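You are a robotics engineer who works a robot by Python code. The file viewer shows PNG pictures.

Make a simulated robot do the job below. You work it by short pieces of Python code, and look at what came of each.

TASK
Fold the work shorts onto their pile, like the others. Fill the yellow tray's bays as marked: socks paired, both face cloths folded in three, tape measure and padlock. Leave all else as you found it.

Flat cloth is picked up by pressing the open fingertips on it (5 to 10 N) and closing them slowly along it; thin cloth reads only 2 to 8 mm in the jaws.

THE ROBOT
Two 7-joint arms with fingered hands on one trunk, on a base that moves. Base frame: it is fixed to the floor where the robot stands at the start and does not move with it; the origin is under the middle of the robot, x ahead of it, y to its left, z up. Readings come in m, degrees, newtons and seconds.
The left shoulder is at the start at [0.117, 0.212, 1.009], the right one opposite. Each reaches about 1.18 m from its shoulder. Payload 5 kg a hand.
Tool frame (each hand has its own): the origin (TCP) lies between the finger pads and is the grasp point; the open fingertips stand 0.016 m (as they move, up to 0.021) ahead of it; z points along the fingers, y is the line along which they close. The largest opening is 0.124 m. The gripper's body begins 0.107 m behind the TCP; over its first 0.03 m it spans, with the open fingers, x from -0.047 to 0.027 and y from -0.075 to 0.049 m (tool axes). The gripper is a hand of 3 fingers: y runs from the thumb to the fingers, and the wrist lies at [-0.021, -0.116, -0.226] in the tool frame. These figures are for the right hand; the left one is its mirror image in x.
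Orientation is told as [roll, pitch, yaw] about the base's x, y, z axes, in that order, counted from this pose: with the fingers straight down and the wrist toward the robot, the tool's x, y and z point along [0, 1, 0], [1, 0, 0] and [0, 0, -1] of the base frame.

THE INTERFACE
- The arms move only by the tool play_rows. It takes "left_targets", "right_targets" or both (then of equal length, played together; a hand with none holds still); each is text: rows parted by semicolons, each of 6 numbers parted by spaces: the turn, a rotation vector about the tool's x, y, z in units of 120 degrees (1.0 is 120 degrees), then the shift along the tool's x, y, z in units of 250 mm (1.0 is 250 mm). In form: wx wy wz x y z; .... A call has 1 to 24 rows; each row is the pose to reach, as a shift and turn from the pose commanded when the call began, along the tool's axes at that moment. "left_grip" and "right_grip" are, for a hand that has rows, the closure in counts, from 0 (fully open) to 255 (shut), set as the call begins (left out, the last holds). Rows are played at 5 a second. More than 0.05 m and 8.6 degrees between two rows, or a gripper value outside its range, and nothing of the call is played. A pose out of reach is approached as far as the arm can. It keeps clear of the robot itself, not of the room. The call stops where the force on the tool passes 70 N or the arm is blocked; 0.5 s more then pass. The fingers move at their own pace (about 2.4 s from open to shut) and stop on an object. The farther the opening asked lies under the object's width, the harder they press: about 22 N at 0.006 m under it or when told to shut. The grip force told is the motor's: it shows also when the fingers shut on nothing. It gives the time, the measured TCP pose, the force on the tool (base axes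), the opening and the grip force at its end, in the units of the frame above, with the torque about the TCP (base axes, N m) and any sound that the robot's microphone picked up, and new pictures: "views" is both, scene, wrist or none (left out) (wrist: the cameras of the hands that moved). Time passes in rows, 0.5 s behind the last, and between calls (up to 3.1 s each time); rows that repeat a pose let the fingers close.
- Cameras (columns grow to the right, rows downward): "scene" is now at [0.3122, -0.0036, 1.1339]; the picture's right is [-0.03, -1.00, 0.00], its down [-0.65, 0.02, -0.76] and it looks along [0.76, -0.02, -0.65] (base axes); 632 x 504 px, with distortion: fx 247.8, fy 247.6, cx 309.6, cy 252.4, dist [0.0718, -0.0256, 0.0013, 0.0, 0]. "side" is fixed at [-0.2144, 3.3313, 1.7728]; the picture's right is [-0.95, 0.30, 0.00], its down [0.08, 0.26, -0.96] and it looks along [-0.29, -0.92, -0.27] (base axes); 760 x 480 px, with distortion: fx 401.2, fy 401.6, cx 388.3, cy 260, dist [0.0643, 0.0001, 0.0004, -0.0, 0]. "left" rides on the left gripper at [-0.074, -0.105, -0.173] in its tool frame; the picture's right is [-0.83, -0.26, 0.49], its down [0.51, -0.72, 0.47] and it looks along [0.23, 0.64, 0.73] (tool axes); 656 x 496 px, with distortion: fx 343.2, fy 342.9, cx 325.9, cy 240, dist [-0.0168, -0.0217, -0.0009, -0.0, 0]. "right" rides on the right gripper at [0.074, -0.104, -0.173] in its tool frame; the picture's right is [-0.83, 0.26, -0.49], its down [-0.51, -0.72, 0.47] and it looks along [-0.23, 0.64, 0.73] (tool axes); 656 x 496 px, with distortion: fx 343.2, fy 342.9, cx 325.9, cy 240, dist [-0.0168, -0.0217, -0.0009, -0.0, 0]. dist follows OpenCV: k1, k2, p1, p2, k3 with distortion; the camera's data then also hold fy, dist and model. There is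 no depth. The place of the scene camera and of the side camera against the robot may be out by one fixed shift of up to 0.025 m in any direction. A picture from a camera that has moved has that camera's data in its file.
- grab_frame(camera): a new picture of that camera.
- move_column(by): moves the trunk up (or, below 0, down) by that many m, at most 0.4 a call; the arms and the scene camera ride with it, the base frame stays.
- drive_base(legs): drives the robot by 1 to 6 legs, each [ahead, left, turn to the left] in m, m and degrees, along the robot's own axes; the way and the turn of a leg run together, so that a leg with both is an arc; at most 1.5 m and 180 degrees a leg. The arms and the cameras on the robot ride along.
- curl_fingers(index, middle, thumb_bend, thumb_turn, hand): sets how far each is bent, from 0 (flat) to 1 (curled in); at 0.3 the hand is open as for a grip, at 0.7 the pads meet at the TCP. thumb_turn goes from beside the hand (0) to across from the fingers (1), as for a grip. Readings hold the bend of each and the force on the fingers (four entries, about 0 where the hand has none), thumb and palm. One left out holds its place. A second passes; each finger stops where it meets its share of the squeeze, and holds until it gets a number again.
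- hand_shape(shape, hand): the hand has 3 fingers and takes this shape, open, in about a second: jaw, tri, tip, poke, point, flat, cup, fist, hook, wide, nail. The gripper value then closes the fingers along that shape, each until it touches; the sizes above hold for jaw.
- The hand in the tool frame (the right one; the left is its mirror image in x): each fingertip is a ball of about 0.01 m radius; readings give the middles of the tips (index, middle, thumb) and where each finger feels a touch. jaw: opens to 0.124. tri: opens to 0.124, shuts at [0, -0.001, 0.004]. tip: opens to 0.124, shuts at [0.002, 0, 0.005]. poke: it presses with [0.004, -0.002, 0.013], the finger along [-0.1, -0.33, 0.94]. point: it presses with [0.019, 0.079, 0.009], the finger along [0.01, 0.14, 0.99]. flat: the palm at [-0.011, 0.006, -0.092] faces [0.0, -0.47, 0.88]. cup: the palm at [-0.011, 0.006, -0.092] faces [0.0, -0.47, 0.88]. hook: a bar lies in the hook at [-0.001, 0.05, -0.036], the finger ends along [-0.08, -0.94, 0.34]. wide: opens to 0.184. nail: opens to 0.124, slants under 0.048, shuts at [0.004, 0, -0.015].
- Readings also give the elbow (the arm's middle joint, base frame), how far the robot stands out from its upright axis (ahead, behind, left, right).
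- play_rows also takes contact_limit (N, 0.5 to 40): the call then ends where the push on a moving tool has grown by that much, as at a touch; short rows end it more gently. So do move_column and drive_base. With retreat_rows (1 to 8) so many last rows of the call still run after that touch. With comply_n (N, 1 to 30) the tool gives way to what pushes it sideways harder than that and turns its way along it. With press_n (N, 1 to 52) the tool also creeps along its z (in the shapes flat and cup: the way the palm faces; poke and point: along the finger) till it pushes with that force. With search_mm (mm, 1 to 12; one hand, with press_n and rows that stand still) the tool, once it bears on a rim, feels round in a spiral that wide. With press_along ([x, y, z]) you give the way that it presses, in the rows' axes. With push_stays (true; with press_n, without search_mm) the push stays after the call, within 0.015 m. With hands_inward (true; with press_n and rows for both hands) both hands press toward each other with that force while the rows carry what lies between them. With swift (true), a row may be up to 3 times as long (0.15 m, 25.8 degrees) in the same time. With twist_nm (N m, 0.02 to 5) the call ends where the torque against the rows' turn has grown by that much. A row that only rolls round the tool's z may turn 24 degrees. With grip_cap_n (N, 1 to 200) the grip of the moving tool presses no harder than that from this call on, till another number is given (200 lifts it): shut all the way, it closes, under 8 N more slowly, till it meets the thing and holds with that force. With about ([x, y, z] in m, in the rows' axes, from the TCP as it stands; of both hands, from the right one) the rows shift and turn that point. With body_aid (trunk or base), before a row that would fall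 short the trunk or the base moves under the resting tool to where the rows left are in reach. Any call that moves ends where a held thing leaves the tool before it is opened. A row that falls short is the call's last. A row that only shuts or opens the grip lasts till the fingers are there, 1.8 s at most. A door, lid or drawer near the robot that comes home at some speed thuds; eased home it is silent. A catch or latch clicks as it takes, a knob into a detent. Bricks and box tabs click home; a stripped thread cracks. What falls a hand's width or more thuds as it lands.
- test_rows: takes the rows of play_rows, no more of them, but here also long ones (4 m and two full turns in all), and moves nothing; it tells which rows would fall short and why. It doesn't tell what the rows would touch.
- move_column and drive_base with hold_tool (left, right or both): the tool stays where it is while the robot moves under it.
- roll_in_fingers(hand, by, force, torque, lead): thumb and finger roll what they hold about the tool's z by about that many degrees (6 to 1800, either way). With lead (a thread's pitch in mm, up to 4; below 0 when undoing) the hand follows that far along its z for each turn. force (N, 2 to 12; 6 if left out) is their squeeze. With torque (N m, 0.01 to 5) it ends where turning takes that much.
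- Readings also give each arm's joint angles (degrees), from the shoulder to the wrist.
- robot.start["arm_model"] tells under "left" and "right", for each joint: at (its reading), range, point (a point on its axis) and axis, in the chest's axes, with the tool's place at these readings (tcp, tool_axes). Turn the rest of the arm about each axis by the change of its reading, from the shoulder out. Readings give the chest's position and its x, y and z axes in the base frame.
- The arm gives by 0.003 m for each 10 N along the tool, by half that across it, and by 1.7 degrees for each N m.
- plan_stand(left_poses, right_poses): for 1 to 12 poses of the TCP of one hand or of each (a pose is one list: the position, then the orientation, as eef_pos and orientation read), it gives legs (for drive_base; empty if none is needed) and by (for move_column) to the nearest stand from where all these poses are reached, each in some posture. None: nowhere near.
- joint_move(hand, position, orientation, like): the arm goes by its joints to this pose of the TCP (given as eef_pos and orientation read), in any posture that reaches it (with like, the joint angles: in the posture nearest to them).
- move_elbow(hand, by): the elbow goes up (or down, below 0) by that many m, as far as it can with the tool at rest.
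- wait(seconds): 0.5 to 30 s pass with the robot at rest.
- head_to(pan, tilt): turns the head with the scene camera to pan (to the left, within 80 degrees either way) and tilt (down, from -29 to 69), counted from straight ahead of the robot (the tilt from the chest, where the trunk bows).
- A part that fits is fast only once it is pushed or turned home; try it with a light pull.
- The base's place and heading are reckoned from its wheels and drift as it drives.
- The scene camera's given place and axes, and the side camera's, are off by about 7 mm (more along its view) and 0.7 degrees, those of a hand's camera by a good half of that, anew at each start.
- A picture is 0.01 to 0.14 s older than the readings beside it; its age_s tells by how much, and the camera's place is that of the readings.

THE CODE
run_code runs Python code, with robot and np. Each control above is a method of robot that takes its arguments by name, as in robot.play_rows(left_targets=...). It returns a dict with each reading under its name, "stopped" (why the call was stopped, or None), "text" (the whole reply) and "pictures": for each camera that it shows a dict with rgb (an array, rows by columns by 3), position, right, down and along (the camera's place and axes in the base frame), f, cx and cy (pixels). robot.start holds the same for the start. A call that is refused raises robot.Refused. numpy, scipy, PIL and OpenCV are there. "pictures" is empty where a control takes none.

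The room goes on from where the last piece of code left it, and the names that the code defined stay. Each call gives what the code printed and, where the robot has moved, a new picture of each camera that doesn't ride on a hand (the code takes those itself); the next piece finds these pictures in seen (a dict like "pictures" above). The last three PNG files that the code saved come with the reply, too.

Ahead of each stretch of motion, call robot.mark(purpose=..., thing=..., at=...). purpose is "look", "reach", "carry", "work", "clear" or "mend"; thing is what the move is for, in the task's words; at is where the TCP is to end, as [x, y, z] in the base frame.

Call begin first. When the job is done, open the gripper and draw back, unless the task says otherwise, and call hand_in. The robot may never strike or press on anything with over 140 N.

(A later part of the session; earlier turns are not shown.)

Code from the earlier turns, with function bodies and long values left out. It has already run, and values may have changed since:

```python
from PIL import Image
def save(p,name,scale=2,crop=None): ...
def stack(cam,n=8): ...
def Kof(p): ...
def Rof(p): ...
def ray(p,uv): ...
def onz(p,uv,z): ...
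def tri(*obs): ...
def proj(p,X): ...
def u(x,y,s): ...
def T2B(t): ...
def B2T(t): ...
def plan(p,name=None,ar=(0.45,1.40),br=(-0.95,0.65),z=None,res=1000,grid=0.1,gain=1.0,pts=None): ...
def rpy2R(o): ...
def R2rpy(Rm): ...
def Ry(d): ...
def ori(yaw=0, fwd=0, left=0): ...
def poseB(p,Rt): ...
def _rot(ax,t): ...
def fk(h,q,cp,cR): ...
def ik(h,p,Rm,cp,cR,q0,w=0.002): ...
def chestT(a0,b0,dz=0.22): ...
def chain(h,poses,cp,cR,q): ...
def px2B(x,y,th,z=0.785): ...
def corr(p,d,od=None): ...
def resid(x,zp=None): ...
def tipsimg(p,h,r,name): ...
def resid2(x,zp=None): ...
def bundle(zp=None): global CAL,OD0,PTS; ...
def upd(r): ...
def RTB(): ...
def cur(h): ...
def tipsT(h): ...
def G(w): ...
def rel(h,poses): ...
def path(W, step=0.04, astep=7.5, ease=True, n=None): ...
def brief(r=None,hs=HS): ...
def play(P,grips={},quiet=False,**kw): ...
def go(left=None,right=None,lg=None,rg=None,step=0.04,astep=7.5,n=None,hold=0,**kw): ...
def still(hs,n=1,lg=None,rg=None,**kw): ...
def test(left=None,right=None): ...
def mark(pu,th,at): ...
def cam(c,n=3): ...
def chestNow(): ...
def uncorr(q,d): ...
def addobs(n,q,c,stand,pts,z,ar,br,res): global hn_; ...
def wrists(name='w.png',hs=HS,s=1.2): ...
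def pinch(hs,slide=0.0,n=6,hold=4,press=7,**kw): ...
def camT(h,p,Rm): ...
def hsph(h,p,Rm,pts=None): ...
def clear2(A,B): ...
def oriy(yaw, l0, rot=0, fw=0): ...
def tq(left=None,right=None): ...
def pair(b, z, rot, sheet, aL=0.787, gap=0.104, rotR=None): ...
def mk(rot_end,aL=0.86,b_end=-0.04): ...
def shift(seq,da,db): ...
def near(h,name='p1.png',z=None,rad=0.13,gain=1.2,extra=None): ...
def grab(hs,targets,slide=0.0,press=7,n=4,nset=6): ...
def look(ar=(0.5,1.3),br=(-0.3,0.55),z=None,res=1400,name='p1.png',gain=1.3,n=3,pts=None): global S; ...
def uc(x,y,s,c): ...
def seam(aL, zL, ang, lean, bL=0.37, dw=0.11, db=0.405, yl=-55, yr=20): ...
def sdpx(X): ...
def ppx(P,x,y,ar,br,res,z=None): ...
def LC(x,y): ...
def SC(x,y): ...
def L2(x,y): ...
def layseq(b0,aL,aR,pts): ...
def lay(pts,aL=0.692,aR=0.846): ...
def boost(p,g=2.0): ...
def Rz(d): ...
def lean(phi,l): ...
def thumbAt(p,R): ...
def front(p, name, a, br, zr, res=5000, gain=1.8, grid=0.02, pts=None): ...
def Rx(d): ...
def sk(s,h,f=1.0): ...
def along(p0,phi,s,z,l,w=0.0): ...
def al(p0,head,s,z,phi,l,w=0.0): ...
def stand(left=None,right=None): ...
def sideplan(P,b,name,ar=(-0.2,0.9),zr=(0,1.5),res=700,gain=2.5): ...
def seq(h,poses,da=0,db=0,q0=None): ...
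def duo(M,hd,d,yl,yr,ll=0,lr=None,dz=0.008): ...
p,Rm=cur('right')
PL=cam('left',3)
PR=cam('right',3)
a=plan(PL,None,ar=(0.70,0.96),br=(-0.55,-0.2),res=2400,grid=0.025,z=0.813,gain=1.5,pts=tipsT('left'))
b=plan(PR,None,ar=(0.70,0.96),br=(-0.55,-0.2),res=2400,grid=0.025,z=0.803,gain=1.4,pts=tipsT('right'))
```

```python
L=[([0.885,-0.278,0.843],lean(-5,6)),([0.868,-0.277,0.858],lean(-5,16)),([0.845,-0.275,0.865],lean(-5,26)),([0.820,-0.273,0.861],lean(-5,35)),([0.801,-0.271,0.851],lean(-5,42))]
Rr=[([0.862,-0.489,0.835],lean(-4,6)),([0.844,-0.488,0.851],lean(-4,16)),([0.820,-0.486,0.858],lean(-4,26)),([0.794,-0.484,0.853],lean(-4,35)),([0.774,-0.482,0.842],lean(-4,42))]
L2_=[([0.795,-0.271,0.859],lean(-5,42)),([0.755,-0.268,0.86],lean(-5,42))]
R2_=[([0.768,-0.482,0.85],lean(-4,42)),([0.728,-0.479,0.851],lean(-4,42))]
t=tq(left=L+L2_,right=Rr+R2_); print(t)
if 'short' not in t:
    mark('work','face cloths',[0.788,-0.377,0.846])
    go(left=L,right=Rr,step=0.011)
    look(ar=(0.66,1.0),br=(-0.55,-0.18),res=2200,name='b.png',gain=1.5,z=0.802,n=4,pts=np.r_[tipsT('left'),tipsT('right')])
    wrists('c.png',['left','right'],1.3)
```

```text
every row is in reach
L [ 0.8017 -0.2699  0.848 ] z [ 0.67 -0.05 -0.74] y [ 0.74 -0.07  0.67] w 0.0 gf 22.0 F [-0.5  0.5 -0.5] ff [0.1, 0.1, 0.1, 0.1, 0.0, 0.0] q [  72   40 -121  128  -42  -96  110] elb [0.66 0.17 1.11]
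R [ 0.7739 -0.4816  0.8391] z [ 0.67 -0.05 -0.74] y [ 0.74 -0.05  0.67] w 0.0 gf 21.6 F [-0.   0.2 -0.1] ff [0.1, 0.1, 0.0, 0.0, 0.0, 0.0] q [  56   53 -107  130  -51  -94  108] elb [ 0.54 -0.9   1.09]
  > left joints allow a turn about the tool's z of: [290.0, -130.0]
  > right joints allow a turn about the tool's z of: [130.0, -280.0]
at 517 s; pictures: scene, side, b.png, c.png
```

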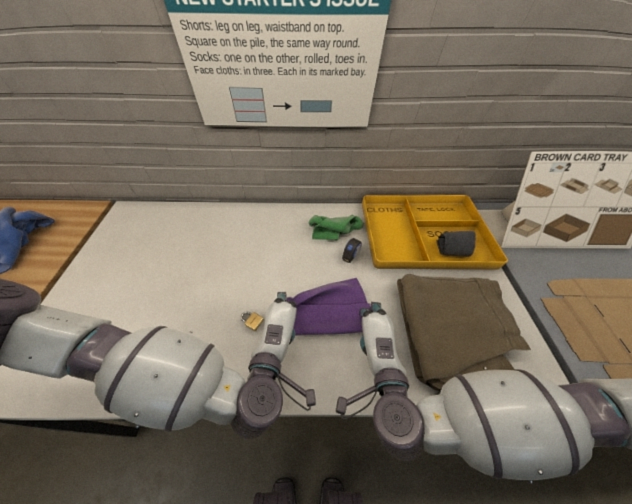

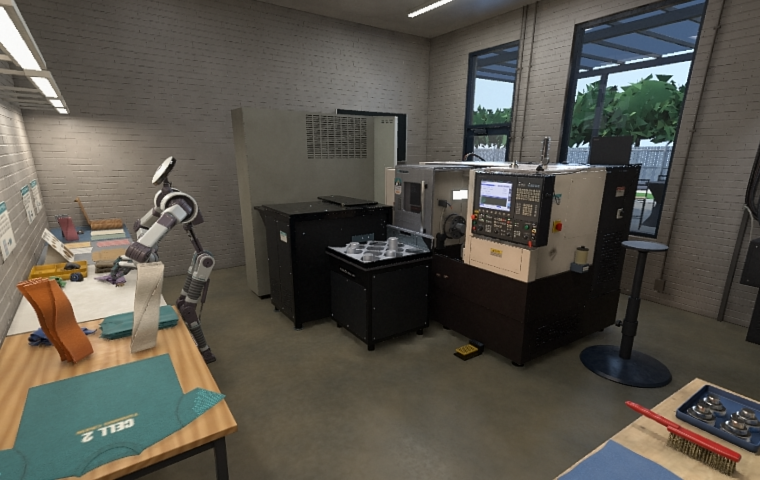

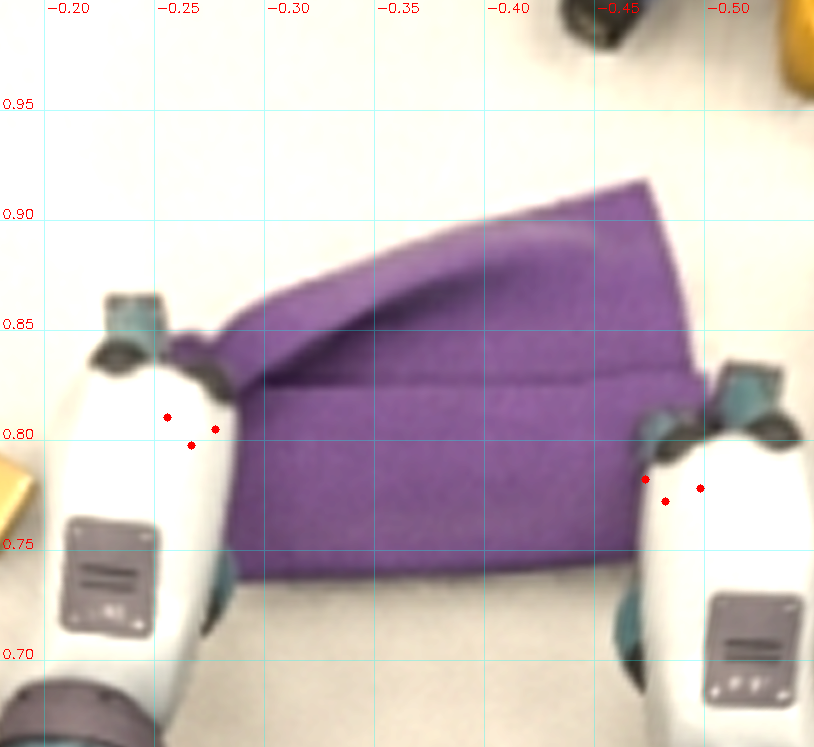

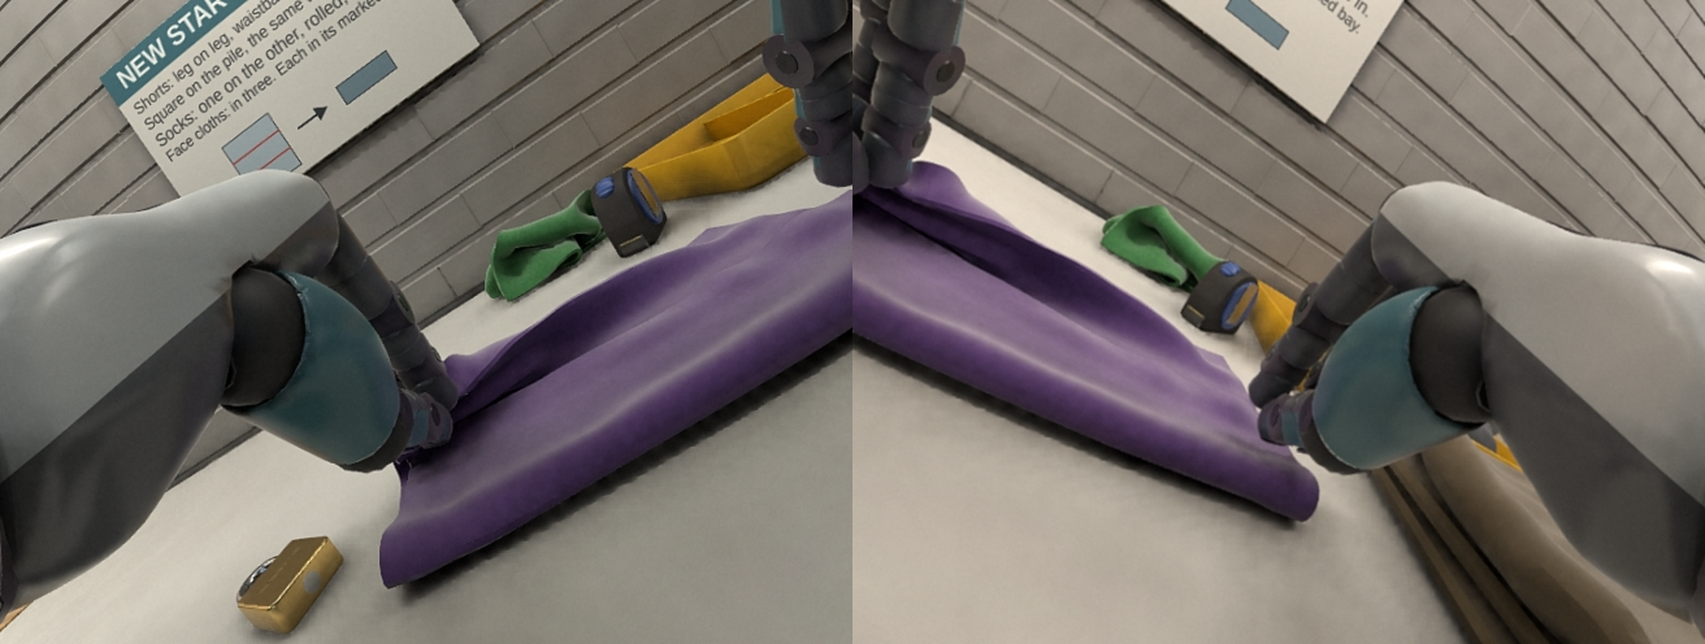

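```python
mark('mend','face cloths',[0.88,-0.462,0.815])
t=tq(right=[([0.81,-0.478,0.868],lean(2,26)),([0.876,-0.464,0.845],lean(12,0))]); print(t)
go(right=[([0.80,-0.478,0.868],lean(2,28)),([0.85,-0.468,0.862],lean(8,8)),([0.876,-0.464,0.842],lean(12,0))],rg=G(0.03),step=0.022)
near('right','b.png',z=0.803,rad=0.08,gain=1.5)
save(boost(cam('left',3),1.5),'a.png',1.5)
```

```text
every row is in reach
R [ 0.8774 -0.4657  0.841 ] z [-0. -0. -1.] y [ 0.98  0.21 -0.  ] w 0.0289 gf 0.1 F [-0.  -0.1 -0.2] ff [0.1, 0.0, 0.0, 0.1, 0.0, 0.0] q [  82   54 -101  123   24  -61   77] elb [ 0.63 -0.9   1.21]
  > right joints allow a turn about the tool's z of: [100.0, -50.0]
at 520 s; pictures: scene, side, b.png, a.png
```

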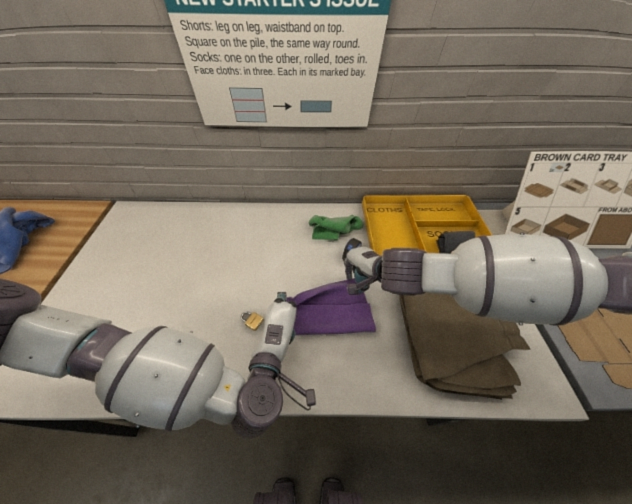

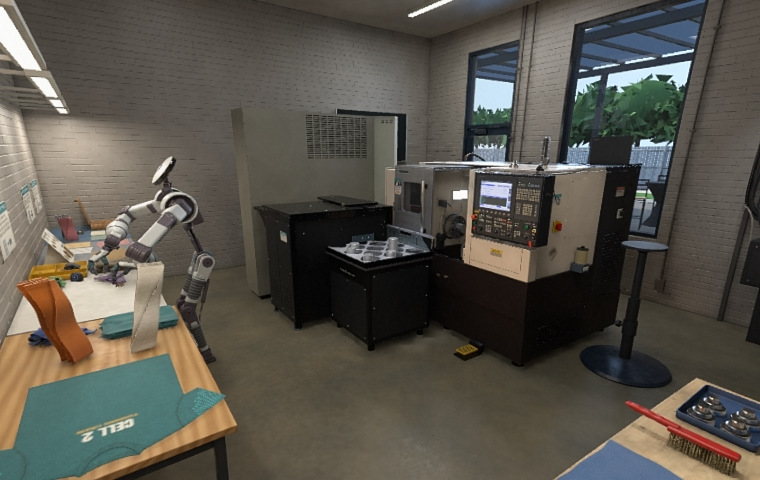

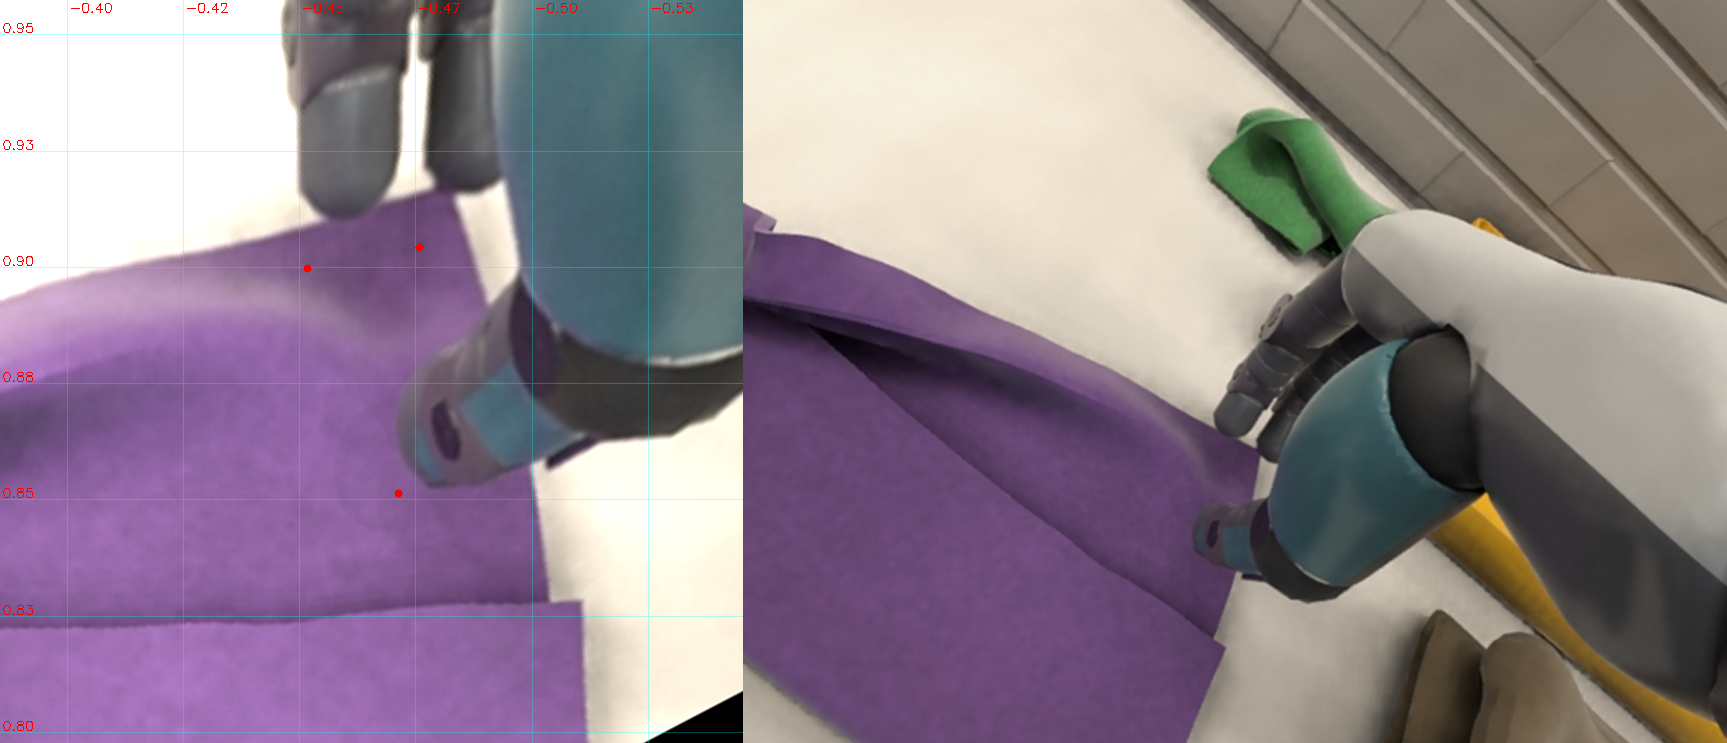

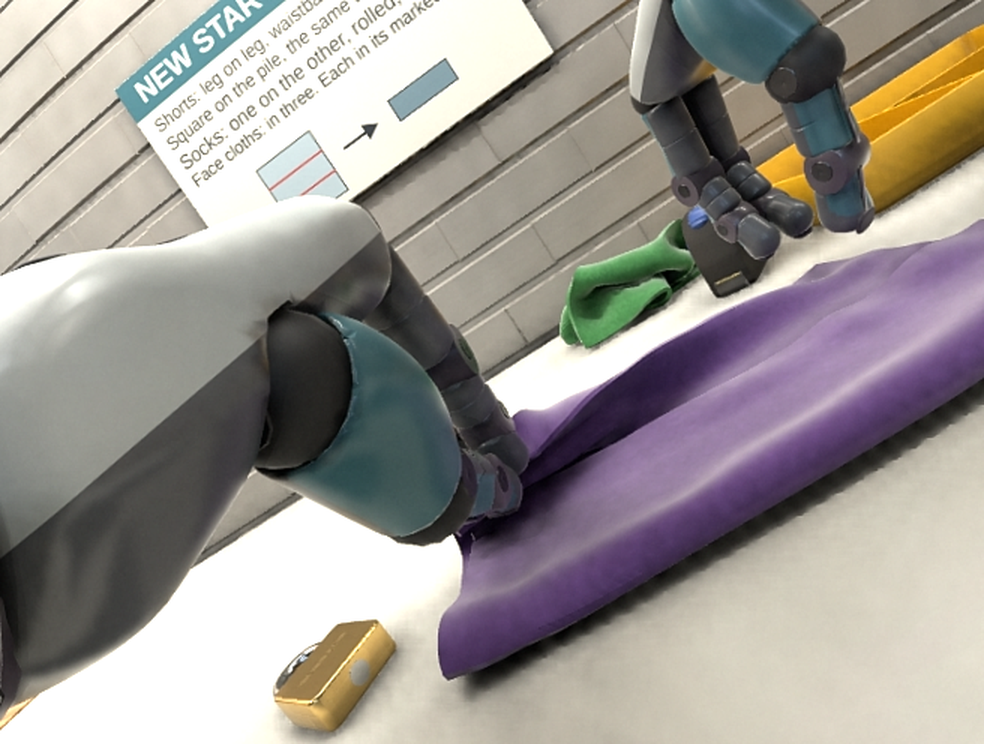

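```python
go(left=[([0.808,-0.276,0.85],lean(-5,40))],right=[([0.877,-0.463,0.824],lean(12,0))],step=0.015,quiet=True)
still(['right'],n=7,press_n=8)
pinch(['right'],0.0,n=4,hold=5,press=8)
p,Rm=cur('right')
go(right=[(p+[-0.008,0.002,0.022],lean(11,6))],step=0.011)
near('right','b.png',z=0.803,rad=0.08,gain=1.5)
save(boost(cam('left',3),1.5),'a.png',1.5)
```

```text
R [ 0.8764 -0.4622  0.8137] z [-0. -0. -1.] y [ 0.98  0.21 -0.  ] w 0.0299 gf 0.0 F [-0.4 -1.   8.5] ff [0.1, 0.1, 0.0, 0.0, 0.1, 0.0] q [  79   53 -101  121   21  -60   78] elb [ 0.63 -0.9   1.19]
  > left_mean force: [-0.63, 0.3, -0.66]
  > right_mean force: [0.13, -0.44, 3.83]
  > right joints allow a turn about the tool's z of: [110.0, -50.0]
R [ 0.8764 -0.4614  0.8145] z [-0. -0. -1.] y [ 0.98  0.21 -0.  ] w 0.0 gf 21.8 F [-0.1  1.4  6.9] ff [0.1, 0.0, 0.0, 0.0, 0.0, 0.0] q [  79   53 -101  121   21  -60   78] elb [ 0.63 -0.9   1.19]
  > left_mean force: [-0.64, 0.23, -0.7]
  > right_mean force: [0.12, 0.1, 8.13]
  > right joints allow a turn about the tool's z of: [110.0, -50.0]
R [ 0.8684 -0.4601  0.8335] z [ 0.11  0.03 -0.99] y [0.98 0.19 0.11] w 0.0 gf 22.2 F [ 0.2  0.  -0.2] ff [0.0, 0.0, 0.1, 0.0, 0.0, 0.0] q [ 76  55 -99 125  11 -62  84] elb [ 0.61 -0.91  1.18]
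  > right joints allow a turn about the tool's z of: [100.0, -60.0]
at 526 s; pictures: scene, side, b.png, a.png
```

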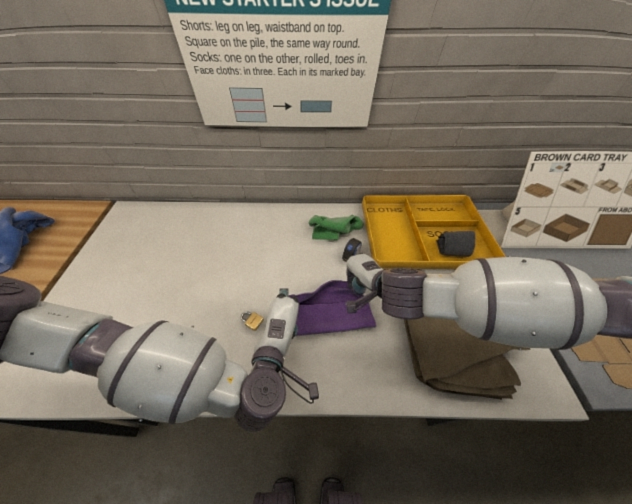

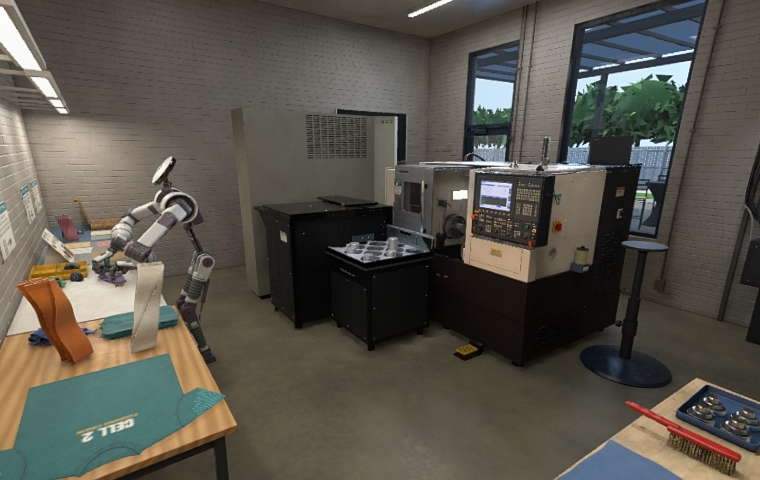

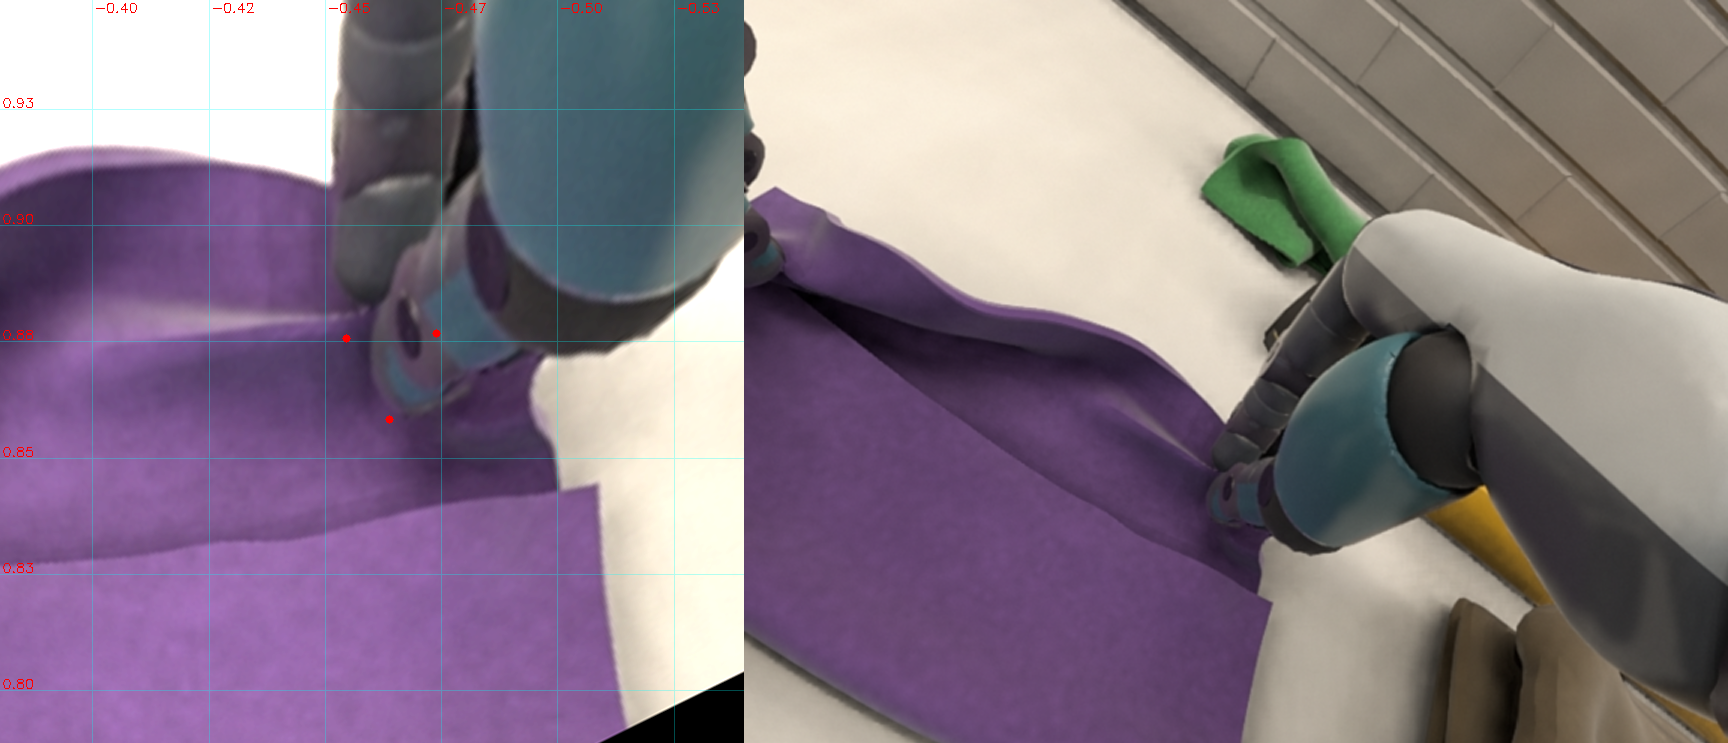

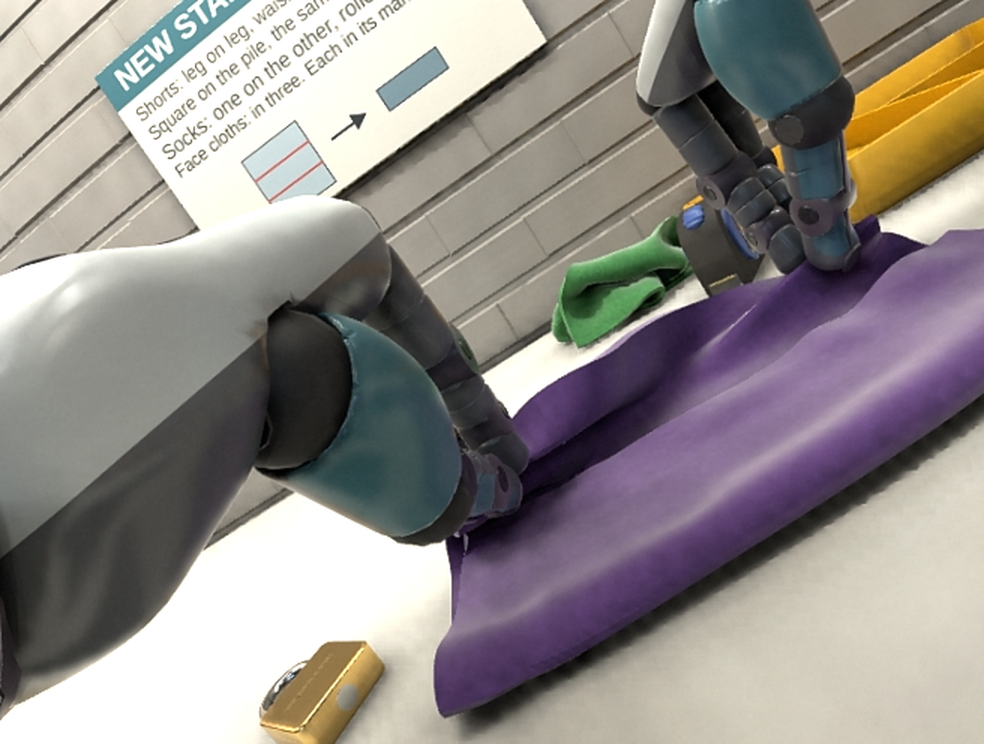

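```python
mark('work','face cloths',[0.797,-0.478,0.84])
L=[([0.806,-0.274,0.85],lean(-3,40)),([0.80,-0.273,0.85],lean(0,41)),([0.793,-0.273,0.849],lean(2,42)),([0.786,-0.273,0.848],lean(4,42))]
Rr=[([0.855,-0.466,0.845],lean(10,16)),([0.838,-0.472,0.85],lean(8,26)),([0.818,-0.477,0.847],lean(6,35)),([0.801,-0.480,0.84],lean(5,42))]
t=tq(left=L,right=Rr); print(t)
go(left=L,right=Rr,step=0.011)
look(ar=(0.66,1.0),br=(-0.55,-0.18),res=2200,name='b.png',gain=1.5,z=0.802,n=4,pts=np.r_[tipsT('left'),tipsT('right')])
wrists('c.png',['left','right'],1.3)
```

```text
every row is in reach
L [ 0.7858 -0.2733  0.8471] z [ 0.67  0.04 -0.74] y [0.74 0.05 0.67] w 0.0 gf 22.3 F [-0.7  0.2 -0.7] ff [0.0, 0.0, 0.0, 0.1, 0.0, 0.1] q [  60   38 -109  127  -45 -103  103] elb [0.62 0.16 1.04]
R [ 0.8011 -0.48    0.8394] z [ 0.66  0.06 -0.75] y [0.74 0.06 0.67] w 0.0 gf 21.7 F [ 0.1  0.7 -0.3] ff [0.1, 0.0, 0.0, 0.1, 0.1, 0.1] q [  55   58 -102  129  -52  -78  109] elb [ 0.52 -0.92  1.11]
  > left joints allow a turn about the tool's z of: [300.0, -110.0]
  > right joints allow a turn about the tool's z of: [150.0, -110.0]
at 529 s; pictures: scene, side, b.png, c.png
```

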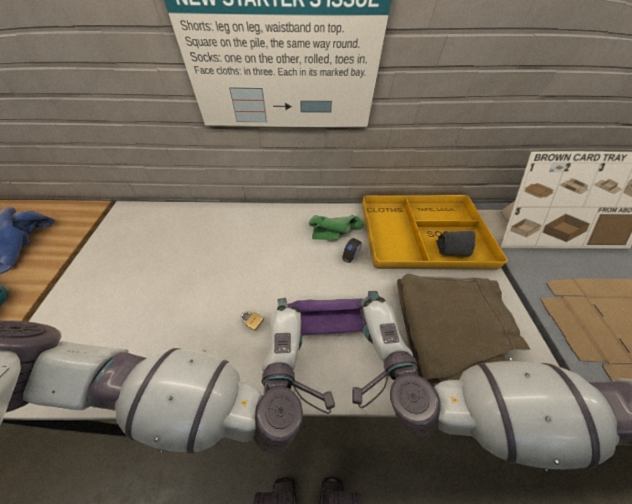

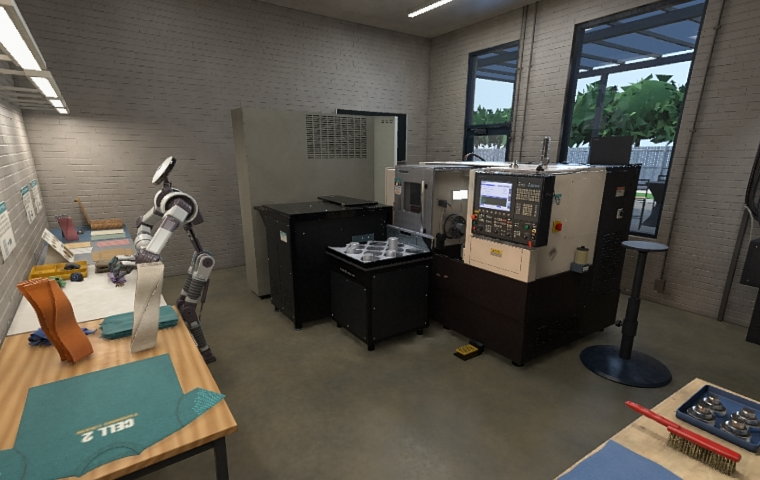

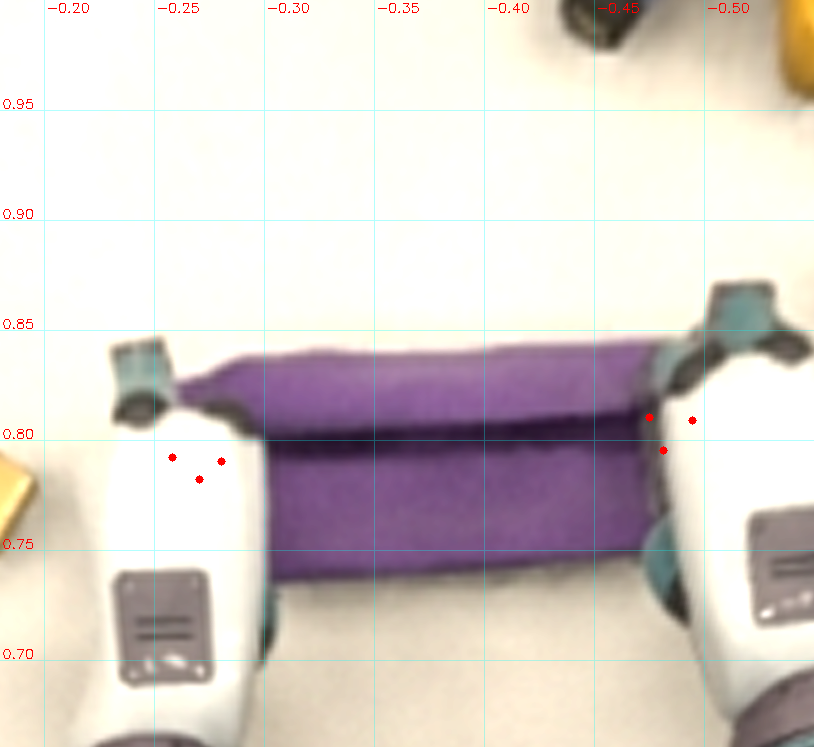

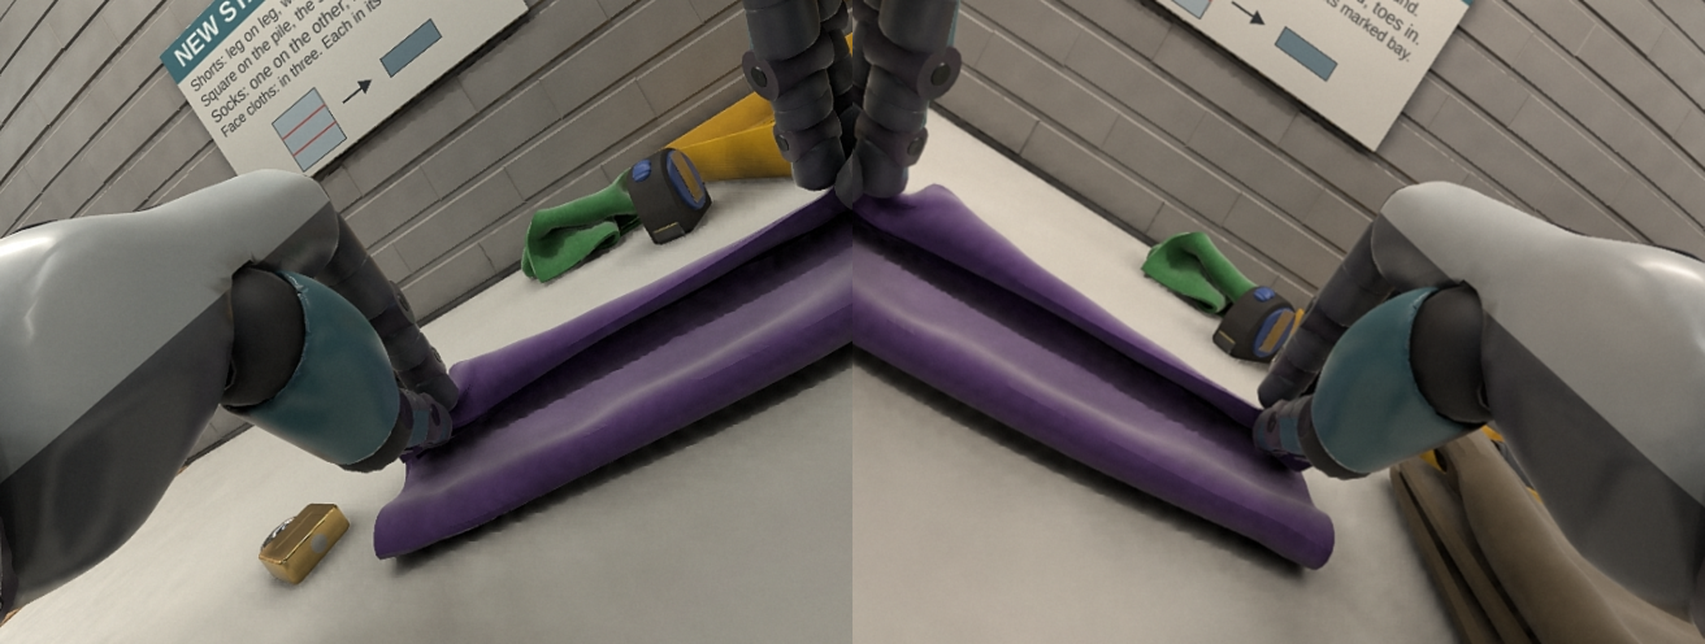

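```python
mark('clear','face cloths',[0.74,-0.38,0.86])
L=[([0.765,-0.274,0.853],lean(4,42)),([0.74,-0.276,0.857],lean(4,42)),([0.725,-0.277,0.875],lean(4,38))]
Rr=[([0.78,-0.482,0.844],lean(5,42)),([0.755,-0.484,0.848],lean(5,42)),([0.74,-0.485,0.866],lean(5,38))]
t=tq(left=L,right=Rr); print(t)
if 'short' not in t:
    still(['left','right'],n=2,lg=G(0.02),rg=G(0.02),quiet=True)
    S1=cam('scene',2); a=plan(S1,None,ar=(0.66,0.96),br=(-0.55,-0.18),res=2000,grid=0.05,gain=1.4)
    go(left=L,right=Rr,step=0.012)
    S=cam('scene',3); b=plan(S,None,ar=(0.66,0.96),br=(-0.55,-0.18),res=2000,grid=0.05,gain=1.4)
    Image.fromarray(np.hstack([a,b])).save('a.png')
    wrists('c.png',['left','right'],1.3)
```

```text
every row is in reach
L [ 0.7249 -0.2766  0.8753] z [ 0.62  0.05 -0.79] y [0.79 0.05 0.62] w 0.0204 gf 0.0 F [-0.5  0.6 -0.6] ff [0.0, 0.0, 0.0, 0.1, 0.0, 0.0] q [  46   40  -98  136  -50 -102   91] elb [0.54 0.17 1.  ]
R [ 0.7398 -0.4849  0.8656] z [ 0.62  0.05 -0.79] y [0.78 0.07 0.62] w 0.0204 gf 0.0 F [ 0.3  0.  -0.4] ff [0.0, 0.0, 0.0, 0.1, 0.1, 0.0] q [  53   62 -104  138  -52  -81  104] elb [ 0.5  -0.94  1.13]
  > left joints allow a turn about the tool's z of: [300.0, -90.0]
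  > right joints allow a turn about the tool's z of: [110.0, -280.0]
at 532 s; pictures: scene, side, a.png, c.png
```

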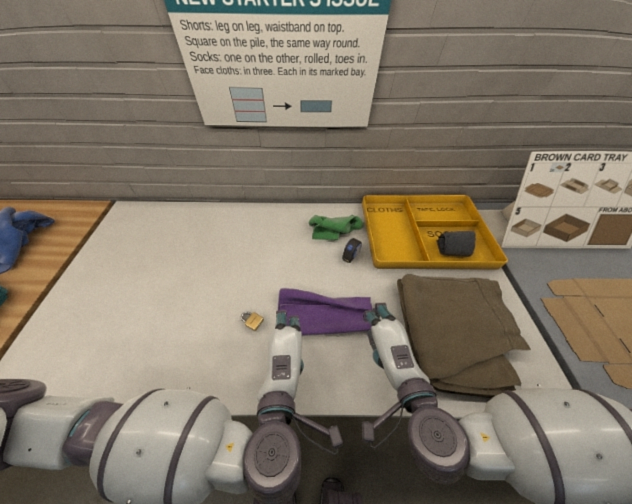

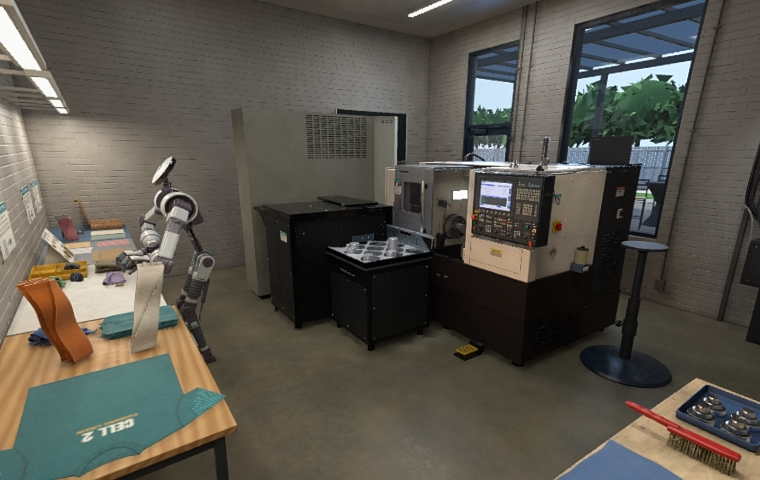

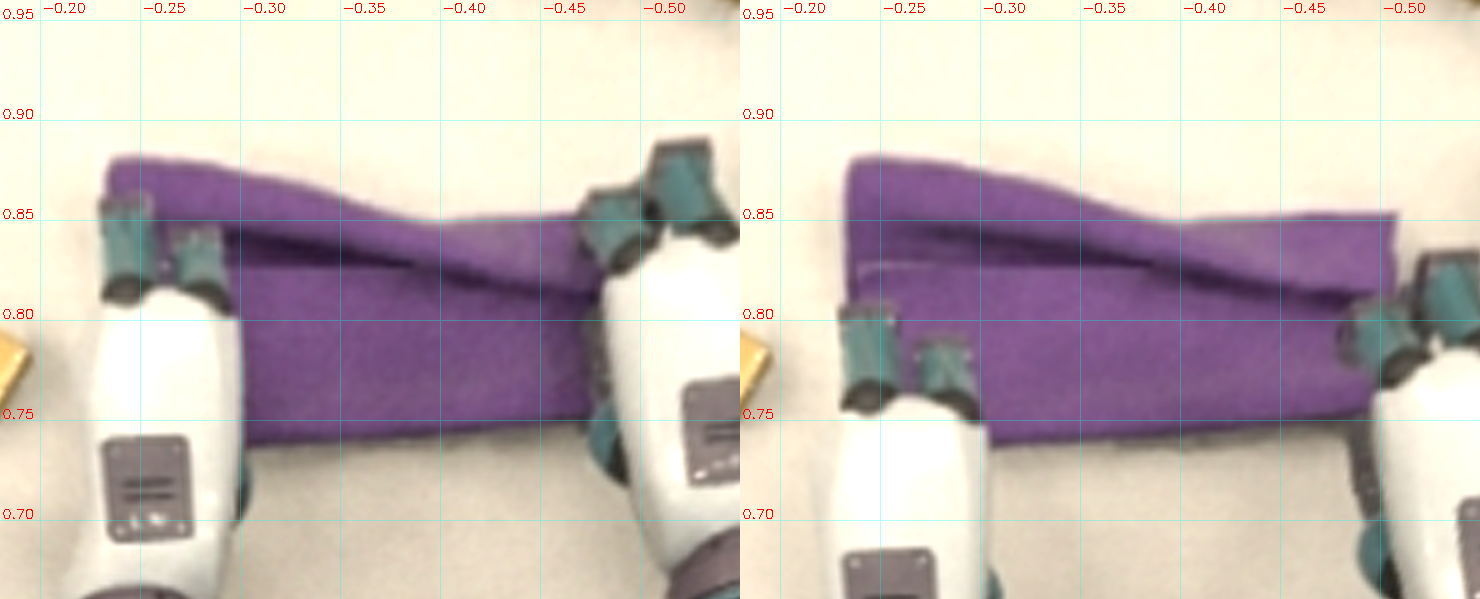

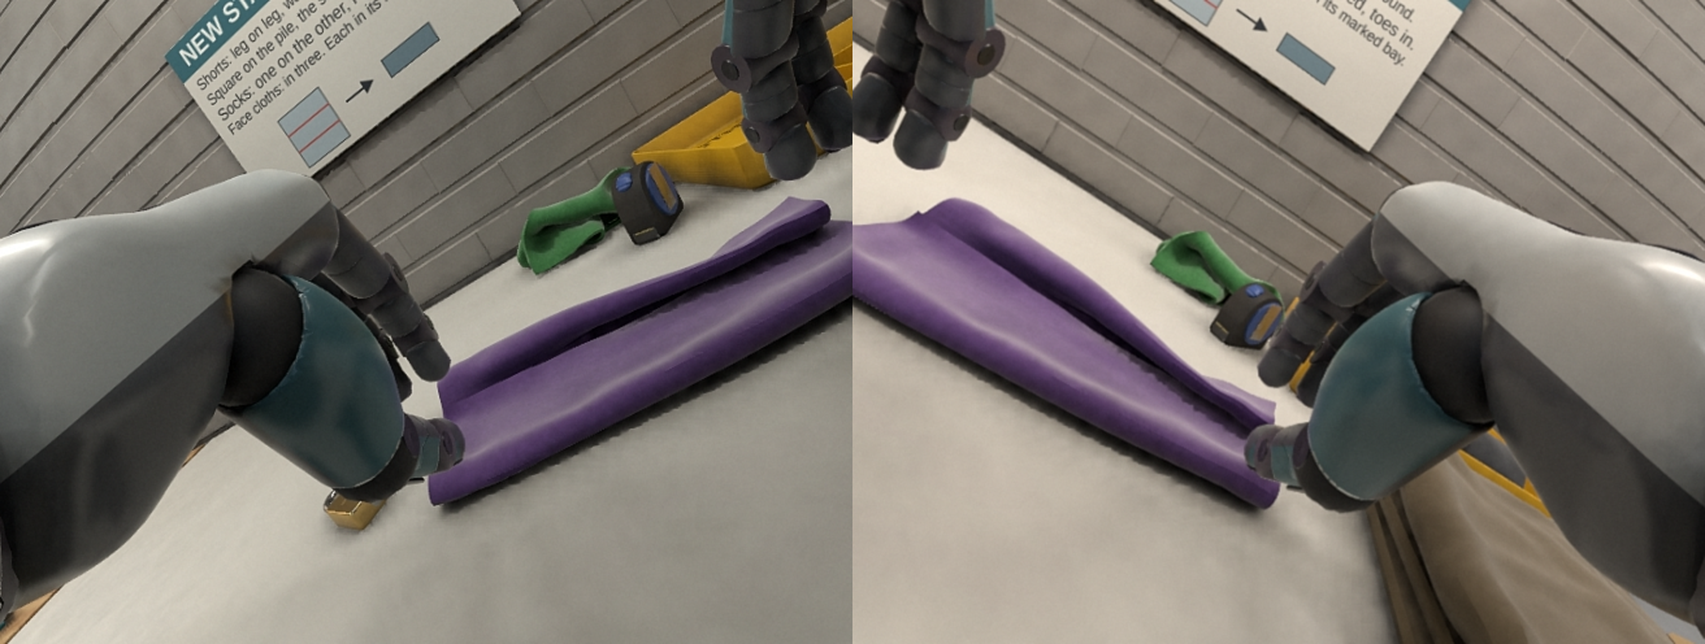

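```python
mark('mend','face cloths',[0.87,-0.475,0.835])
Rr=[([0.765,-0.478,0.846],lean(4,38)),([0.785,-0.476,0.835],lean(4,34)),([0.83,-0.474,0.835],lean(4,28)),([0.868,-0.472,0.833],lean(4,22))]
t=tq(right=Rr); print(t)
go(right=Rr,rg=G(0.002),step=0.014)
look(ar=(0.66,1.0),br=(-0.55,-0.18),res=2200,name='b.png',gain=1.5,z=0.802,n=4,pts=np.r_[tipsT('left'),tipsT('right')])
wrists('c.png',['left','right'],1.3)
```

```text
every row is in reach
R [ 0.868  -0.4719  0.8332] z [ 0.37  0.02 -0.93] y [0.93 0.06 0.37] w 0.0 gf 21.6 F [ 0.1 -0.  -0.2] ff [0.0, 0.0, 0.0, 0.0, 0.0, 0.1] q [ 66  56 -97 127 -16 -70  97] elb [ 0.57 -0.91  1.14]
  > right joints allow a turn about the tool's z of: [70.0, -90.0]
at 536 s; pictures: scene, side, b.png, c.png
```

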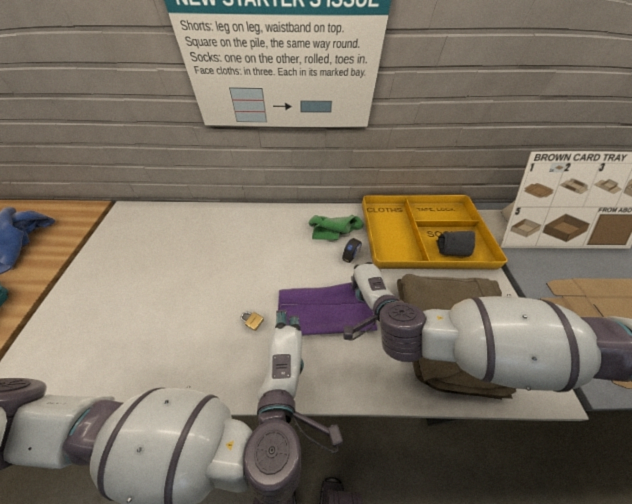

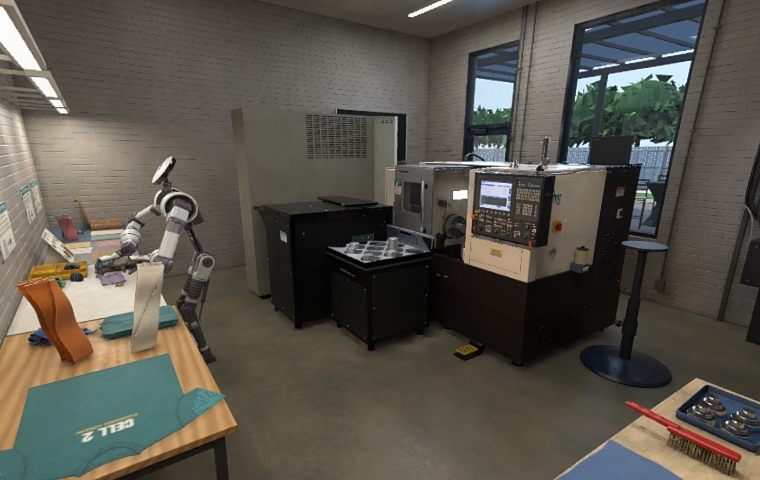

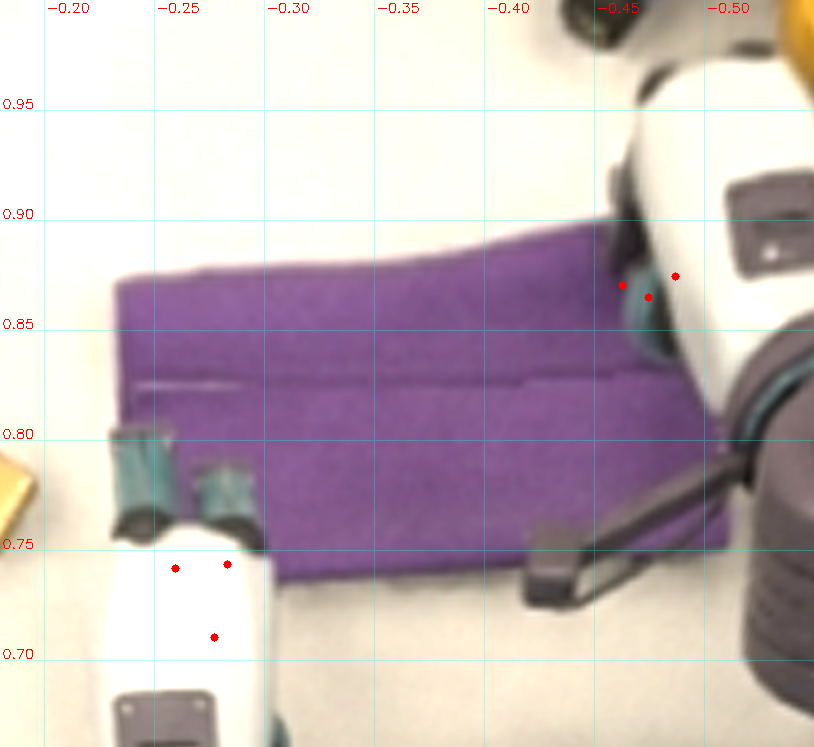

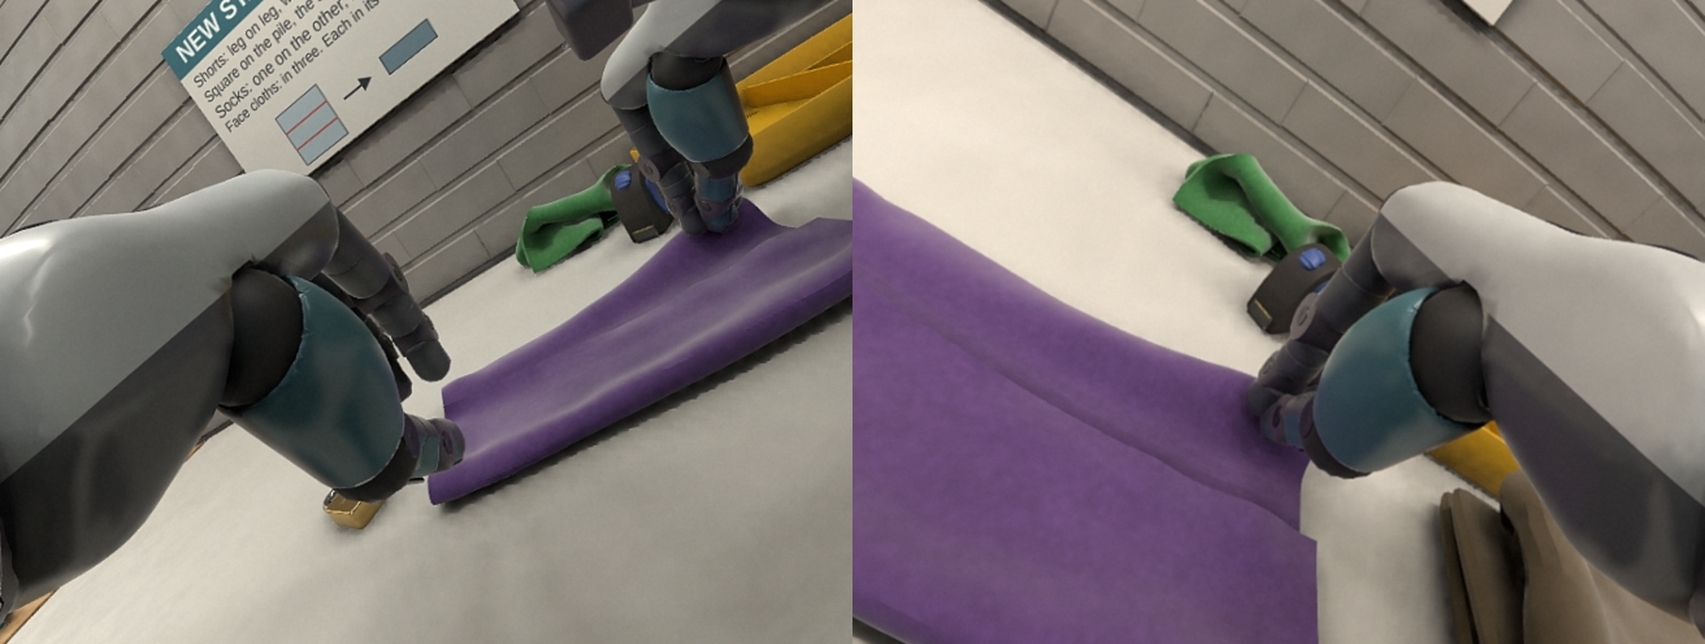

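```python
mark('reach','face cloths',[0.742,-0.38,0.82])
L=[([0.728,-0.279,0.875],lean(2,28)),([0.733,-0.282,0.868],lean(0,16)),([0.737,-0.285,0.853],lean(0,7))]
Rr=[([0.855,-0.473,0.868],lean(4,18)),([0.785,-0.477,0.868],lean(4,12)),([0.748,-0.48,0.844],lean(5,7))]
t=tq(left=L+[([0.737,-0.285,0.82],lean(0,7)),([0.735,-0.285,0.90],lean(0,0))],right=Rr+[([0.748,-0.48,0.81],lean(5,7)),([0.745,-0.48,0.89],lean(5,0))]); print(t)
if 'short' not in t:
    go(left=L,right=Rr,lg=G(0.028),rg=G(0.028),step=0.025)
    near('left','a.png',z=0.817,rad=0.07,gain=1.5); near('right','b.png',z=0.807,rad=0.07,gain=1.5)
    look(ar=(0.66,1.0),br=(-0.55,-0.18),res=2200,name='c.png',gain=1.5,z=0.802,n=4,pts=np.r_[tipsT('left'),tipsT('right')])
```

```text
every row is in reach
L [ 0.7377 -0.2851  0.8534] z [ 0.13 -0.   -0.99] y [0.99 0.   0.13] w 0.0269 gf 0.0 F [-0.7  0.  -0.2] ff [0.0, 0.0, 0.0, 0.1, 0.0, 0.1] q [ 52  42 -84 138  -4 -96  86] elb [0.58 0.18 1.03]
R [ 0.7473 -0.4801  0.8443] z [ 0.12  0.02 -0.99] y [0.99 0.09 0.12] w 0.0269 gf 0.0 F [-0.  -0.1 -0.4] ff [0.1, 0.0, 0.1, 0.0, 0.0, 0.1] q [  67   61 -100  140   -1  -74   91] elb [ 0.55 -0.94  1.17]
  > left joints allow a turn about the tool's z of: [320.0, -60.0]
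  > right joints allow a turn about the tool's z of: [50.0, -80.0]
at 538 s; pictures: scene, side, a.png, b.png, c.png
```

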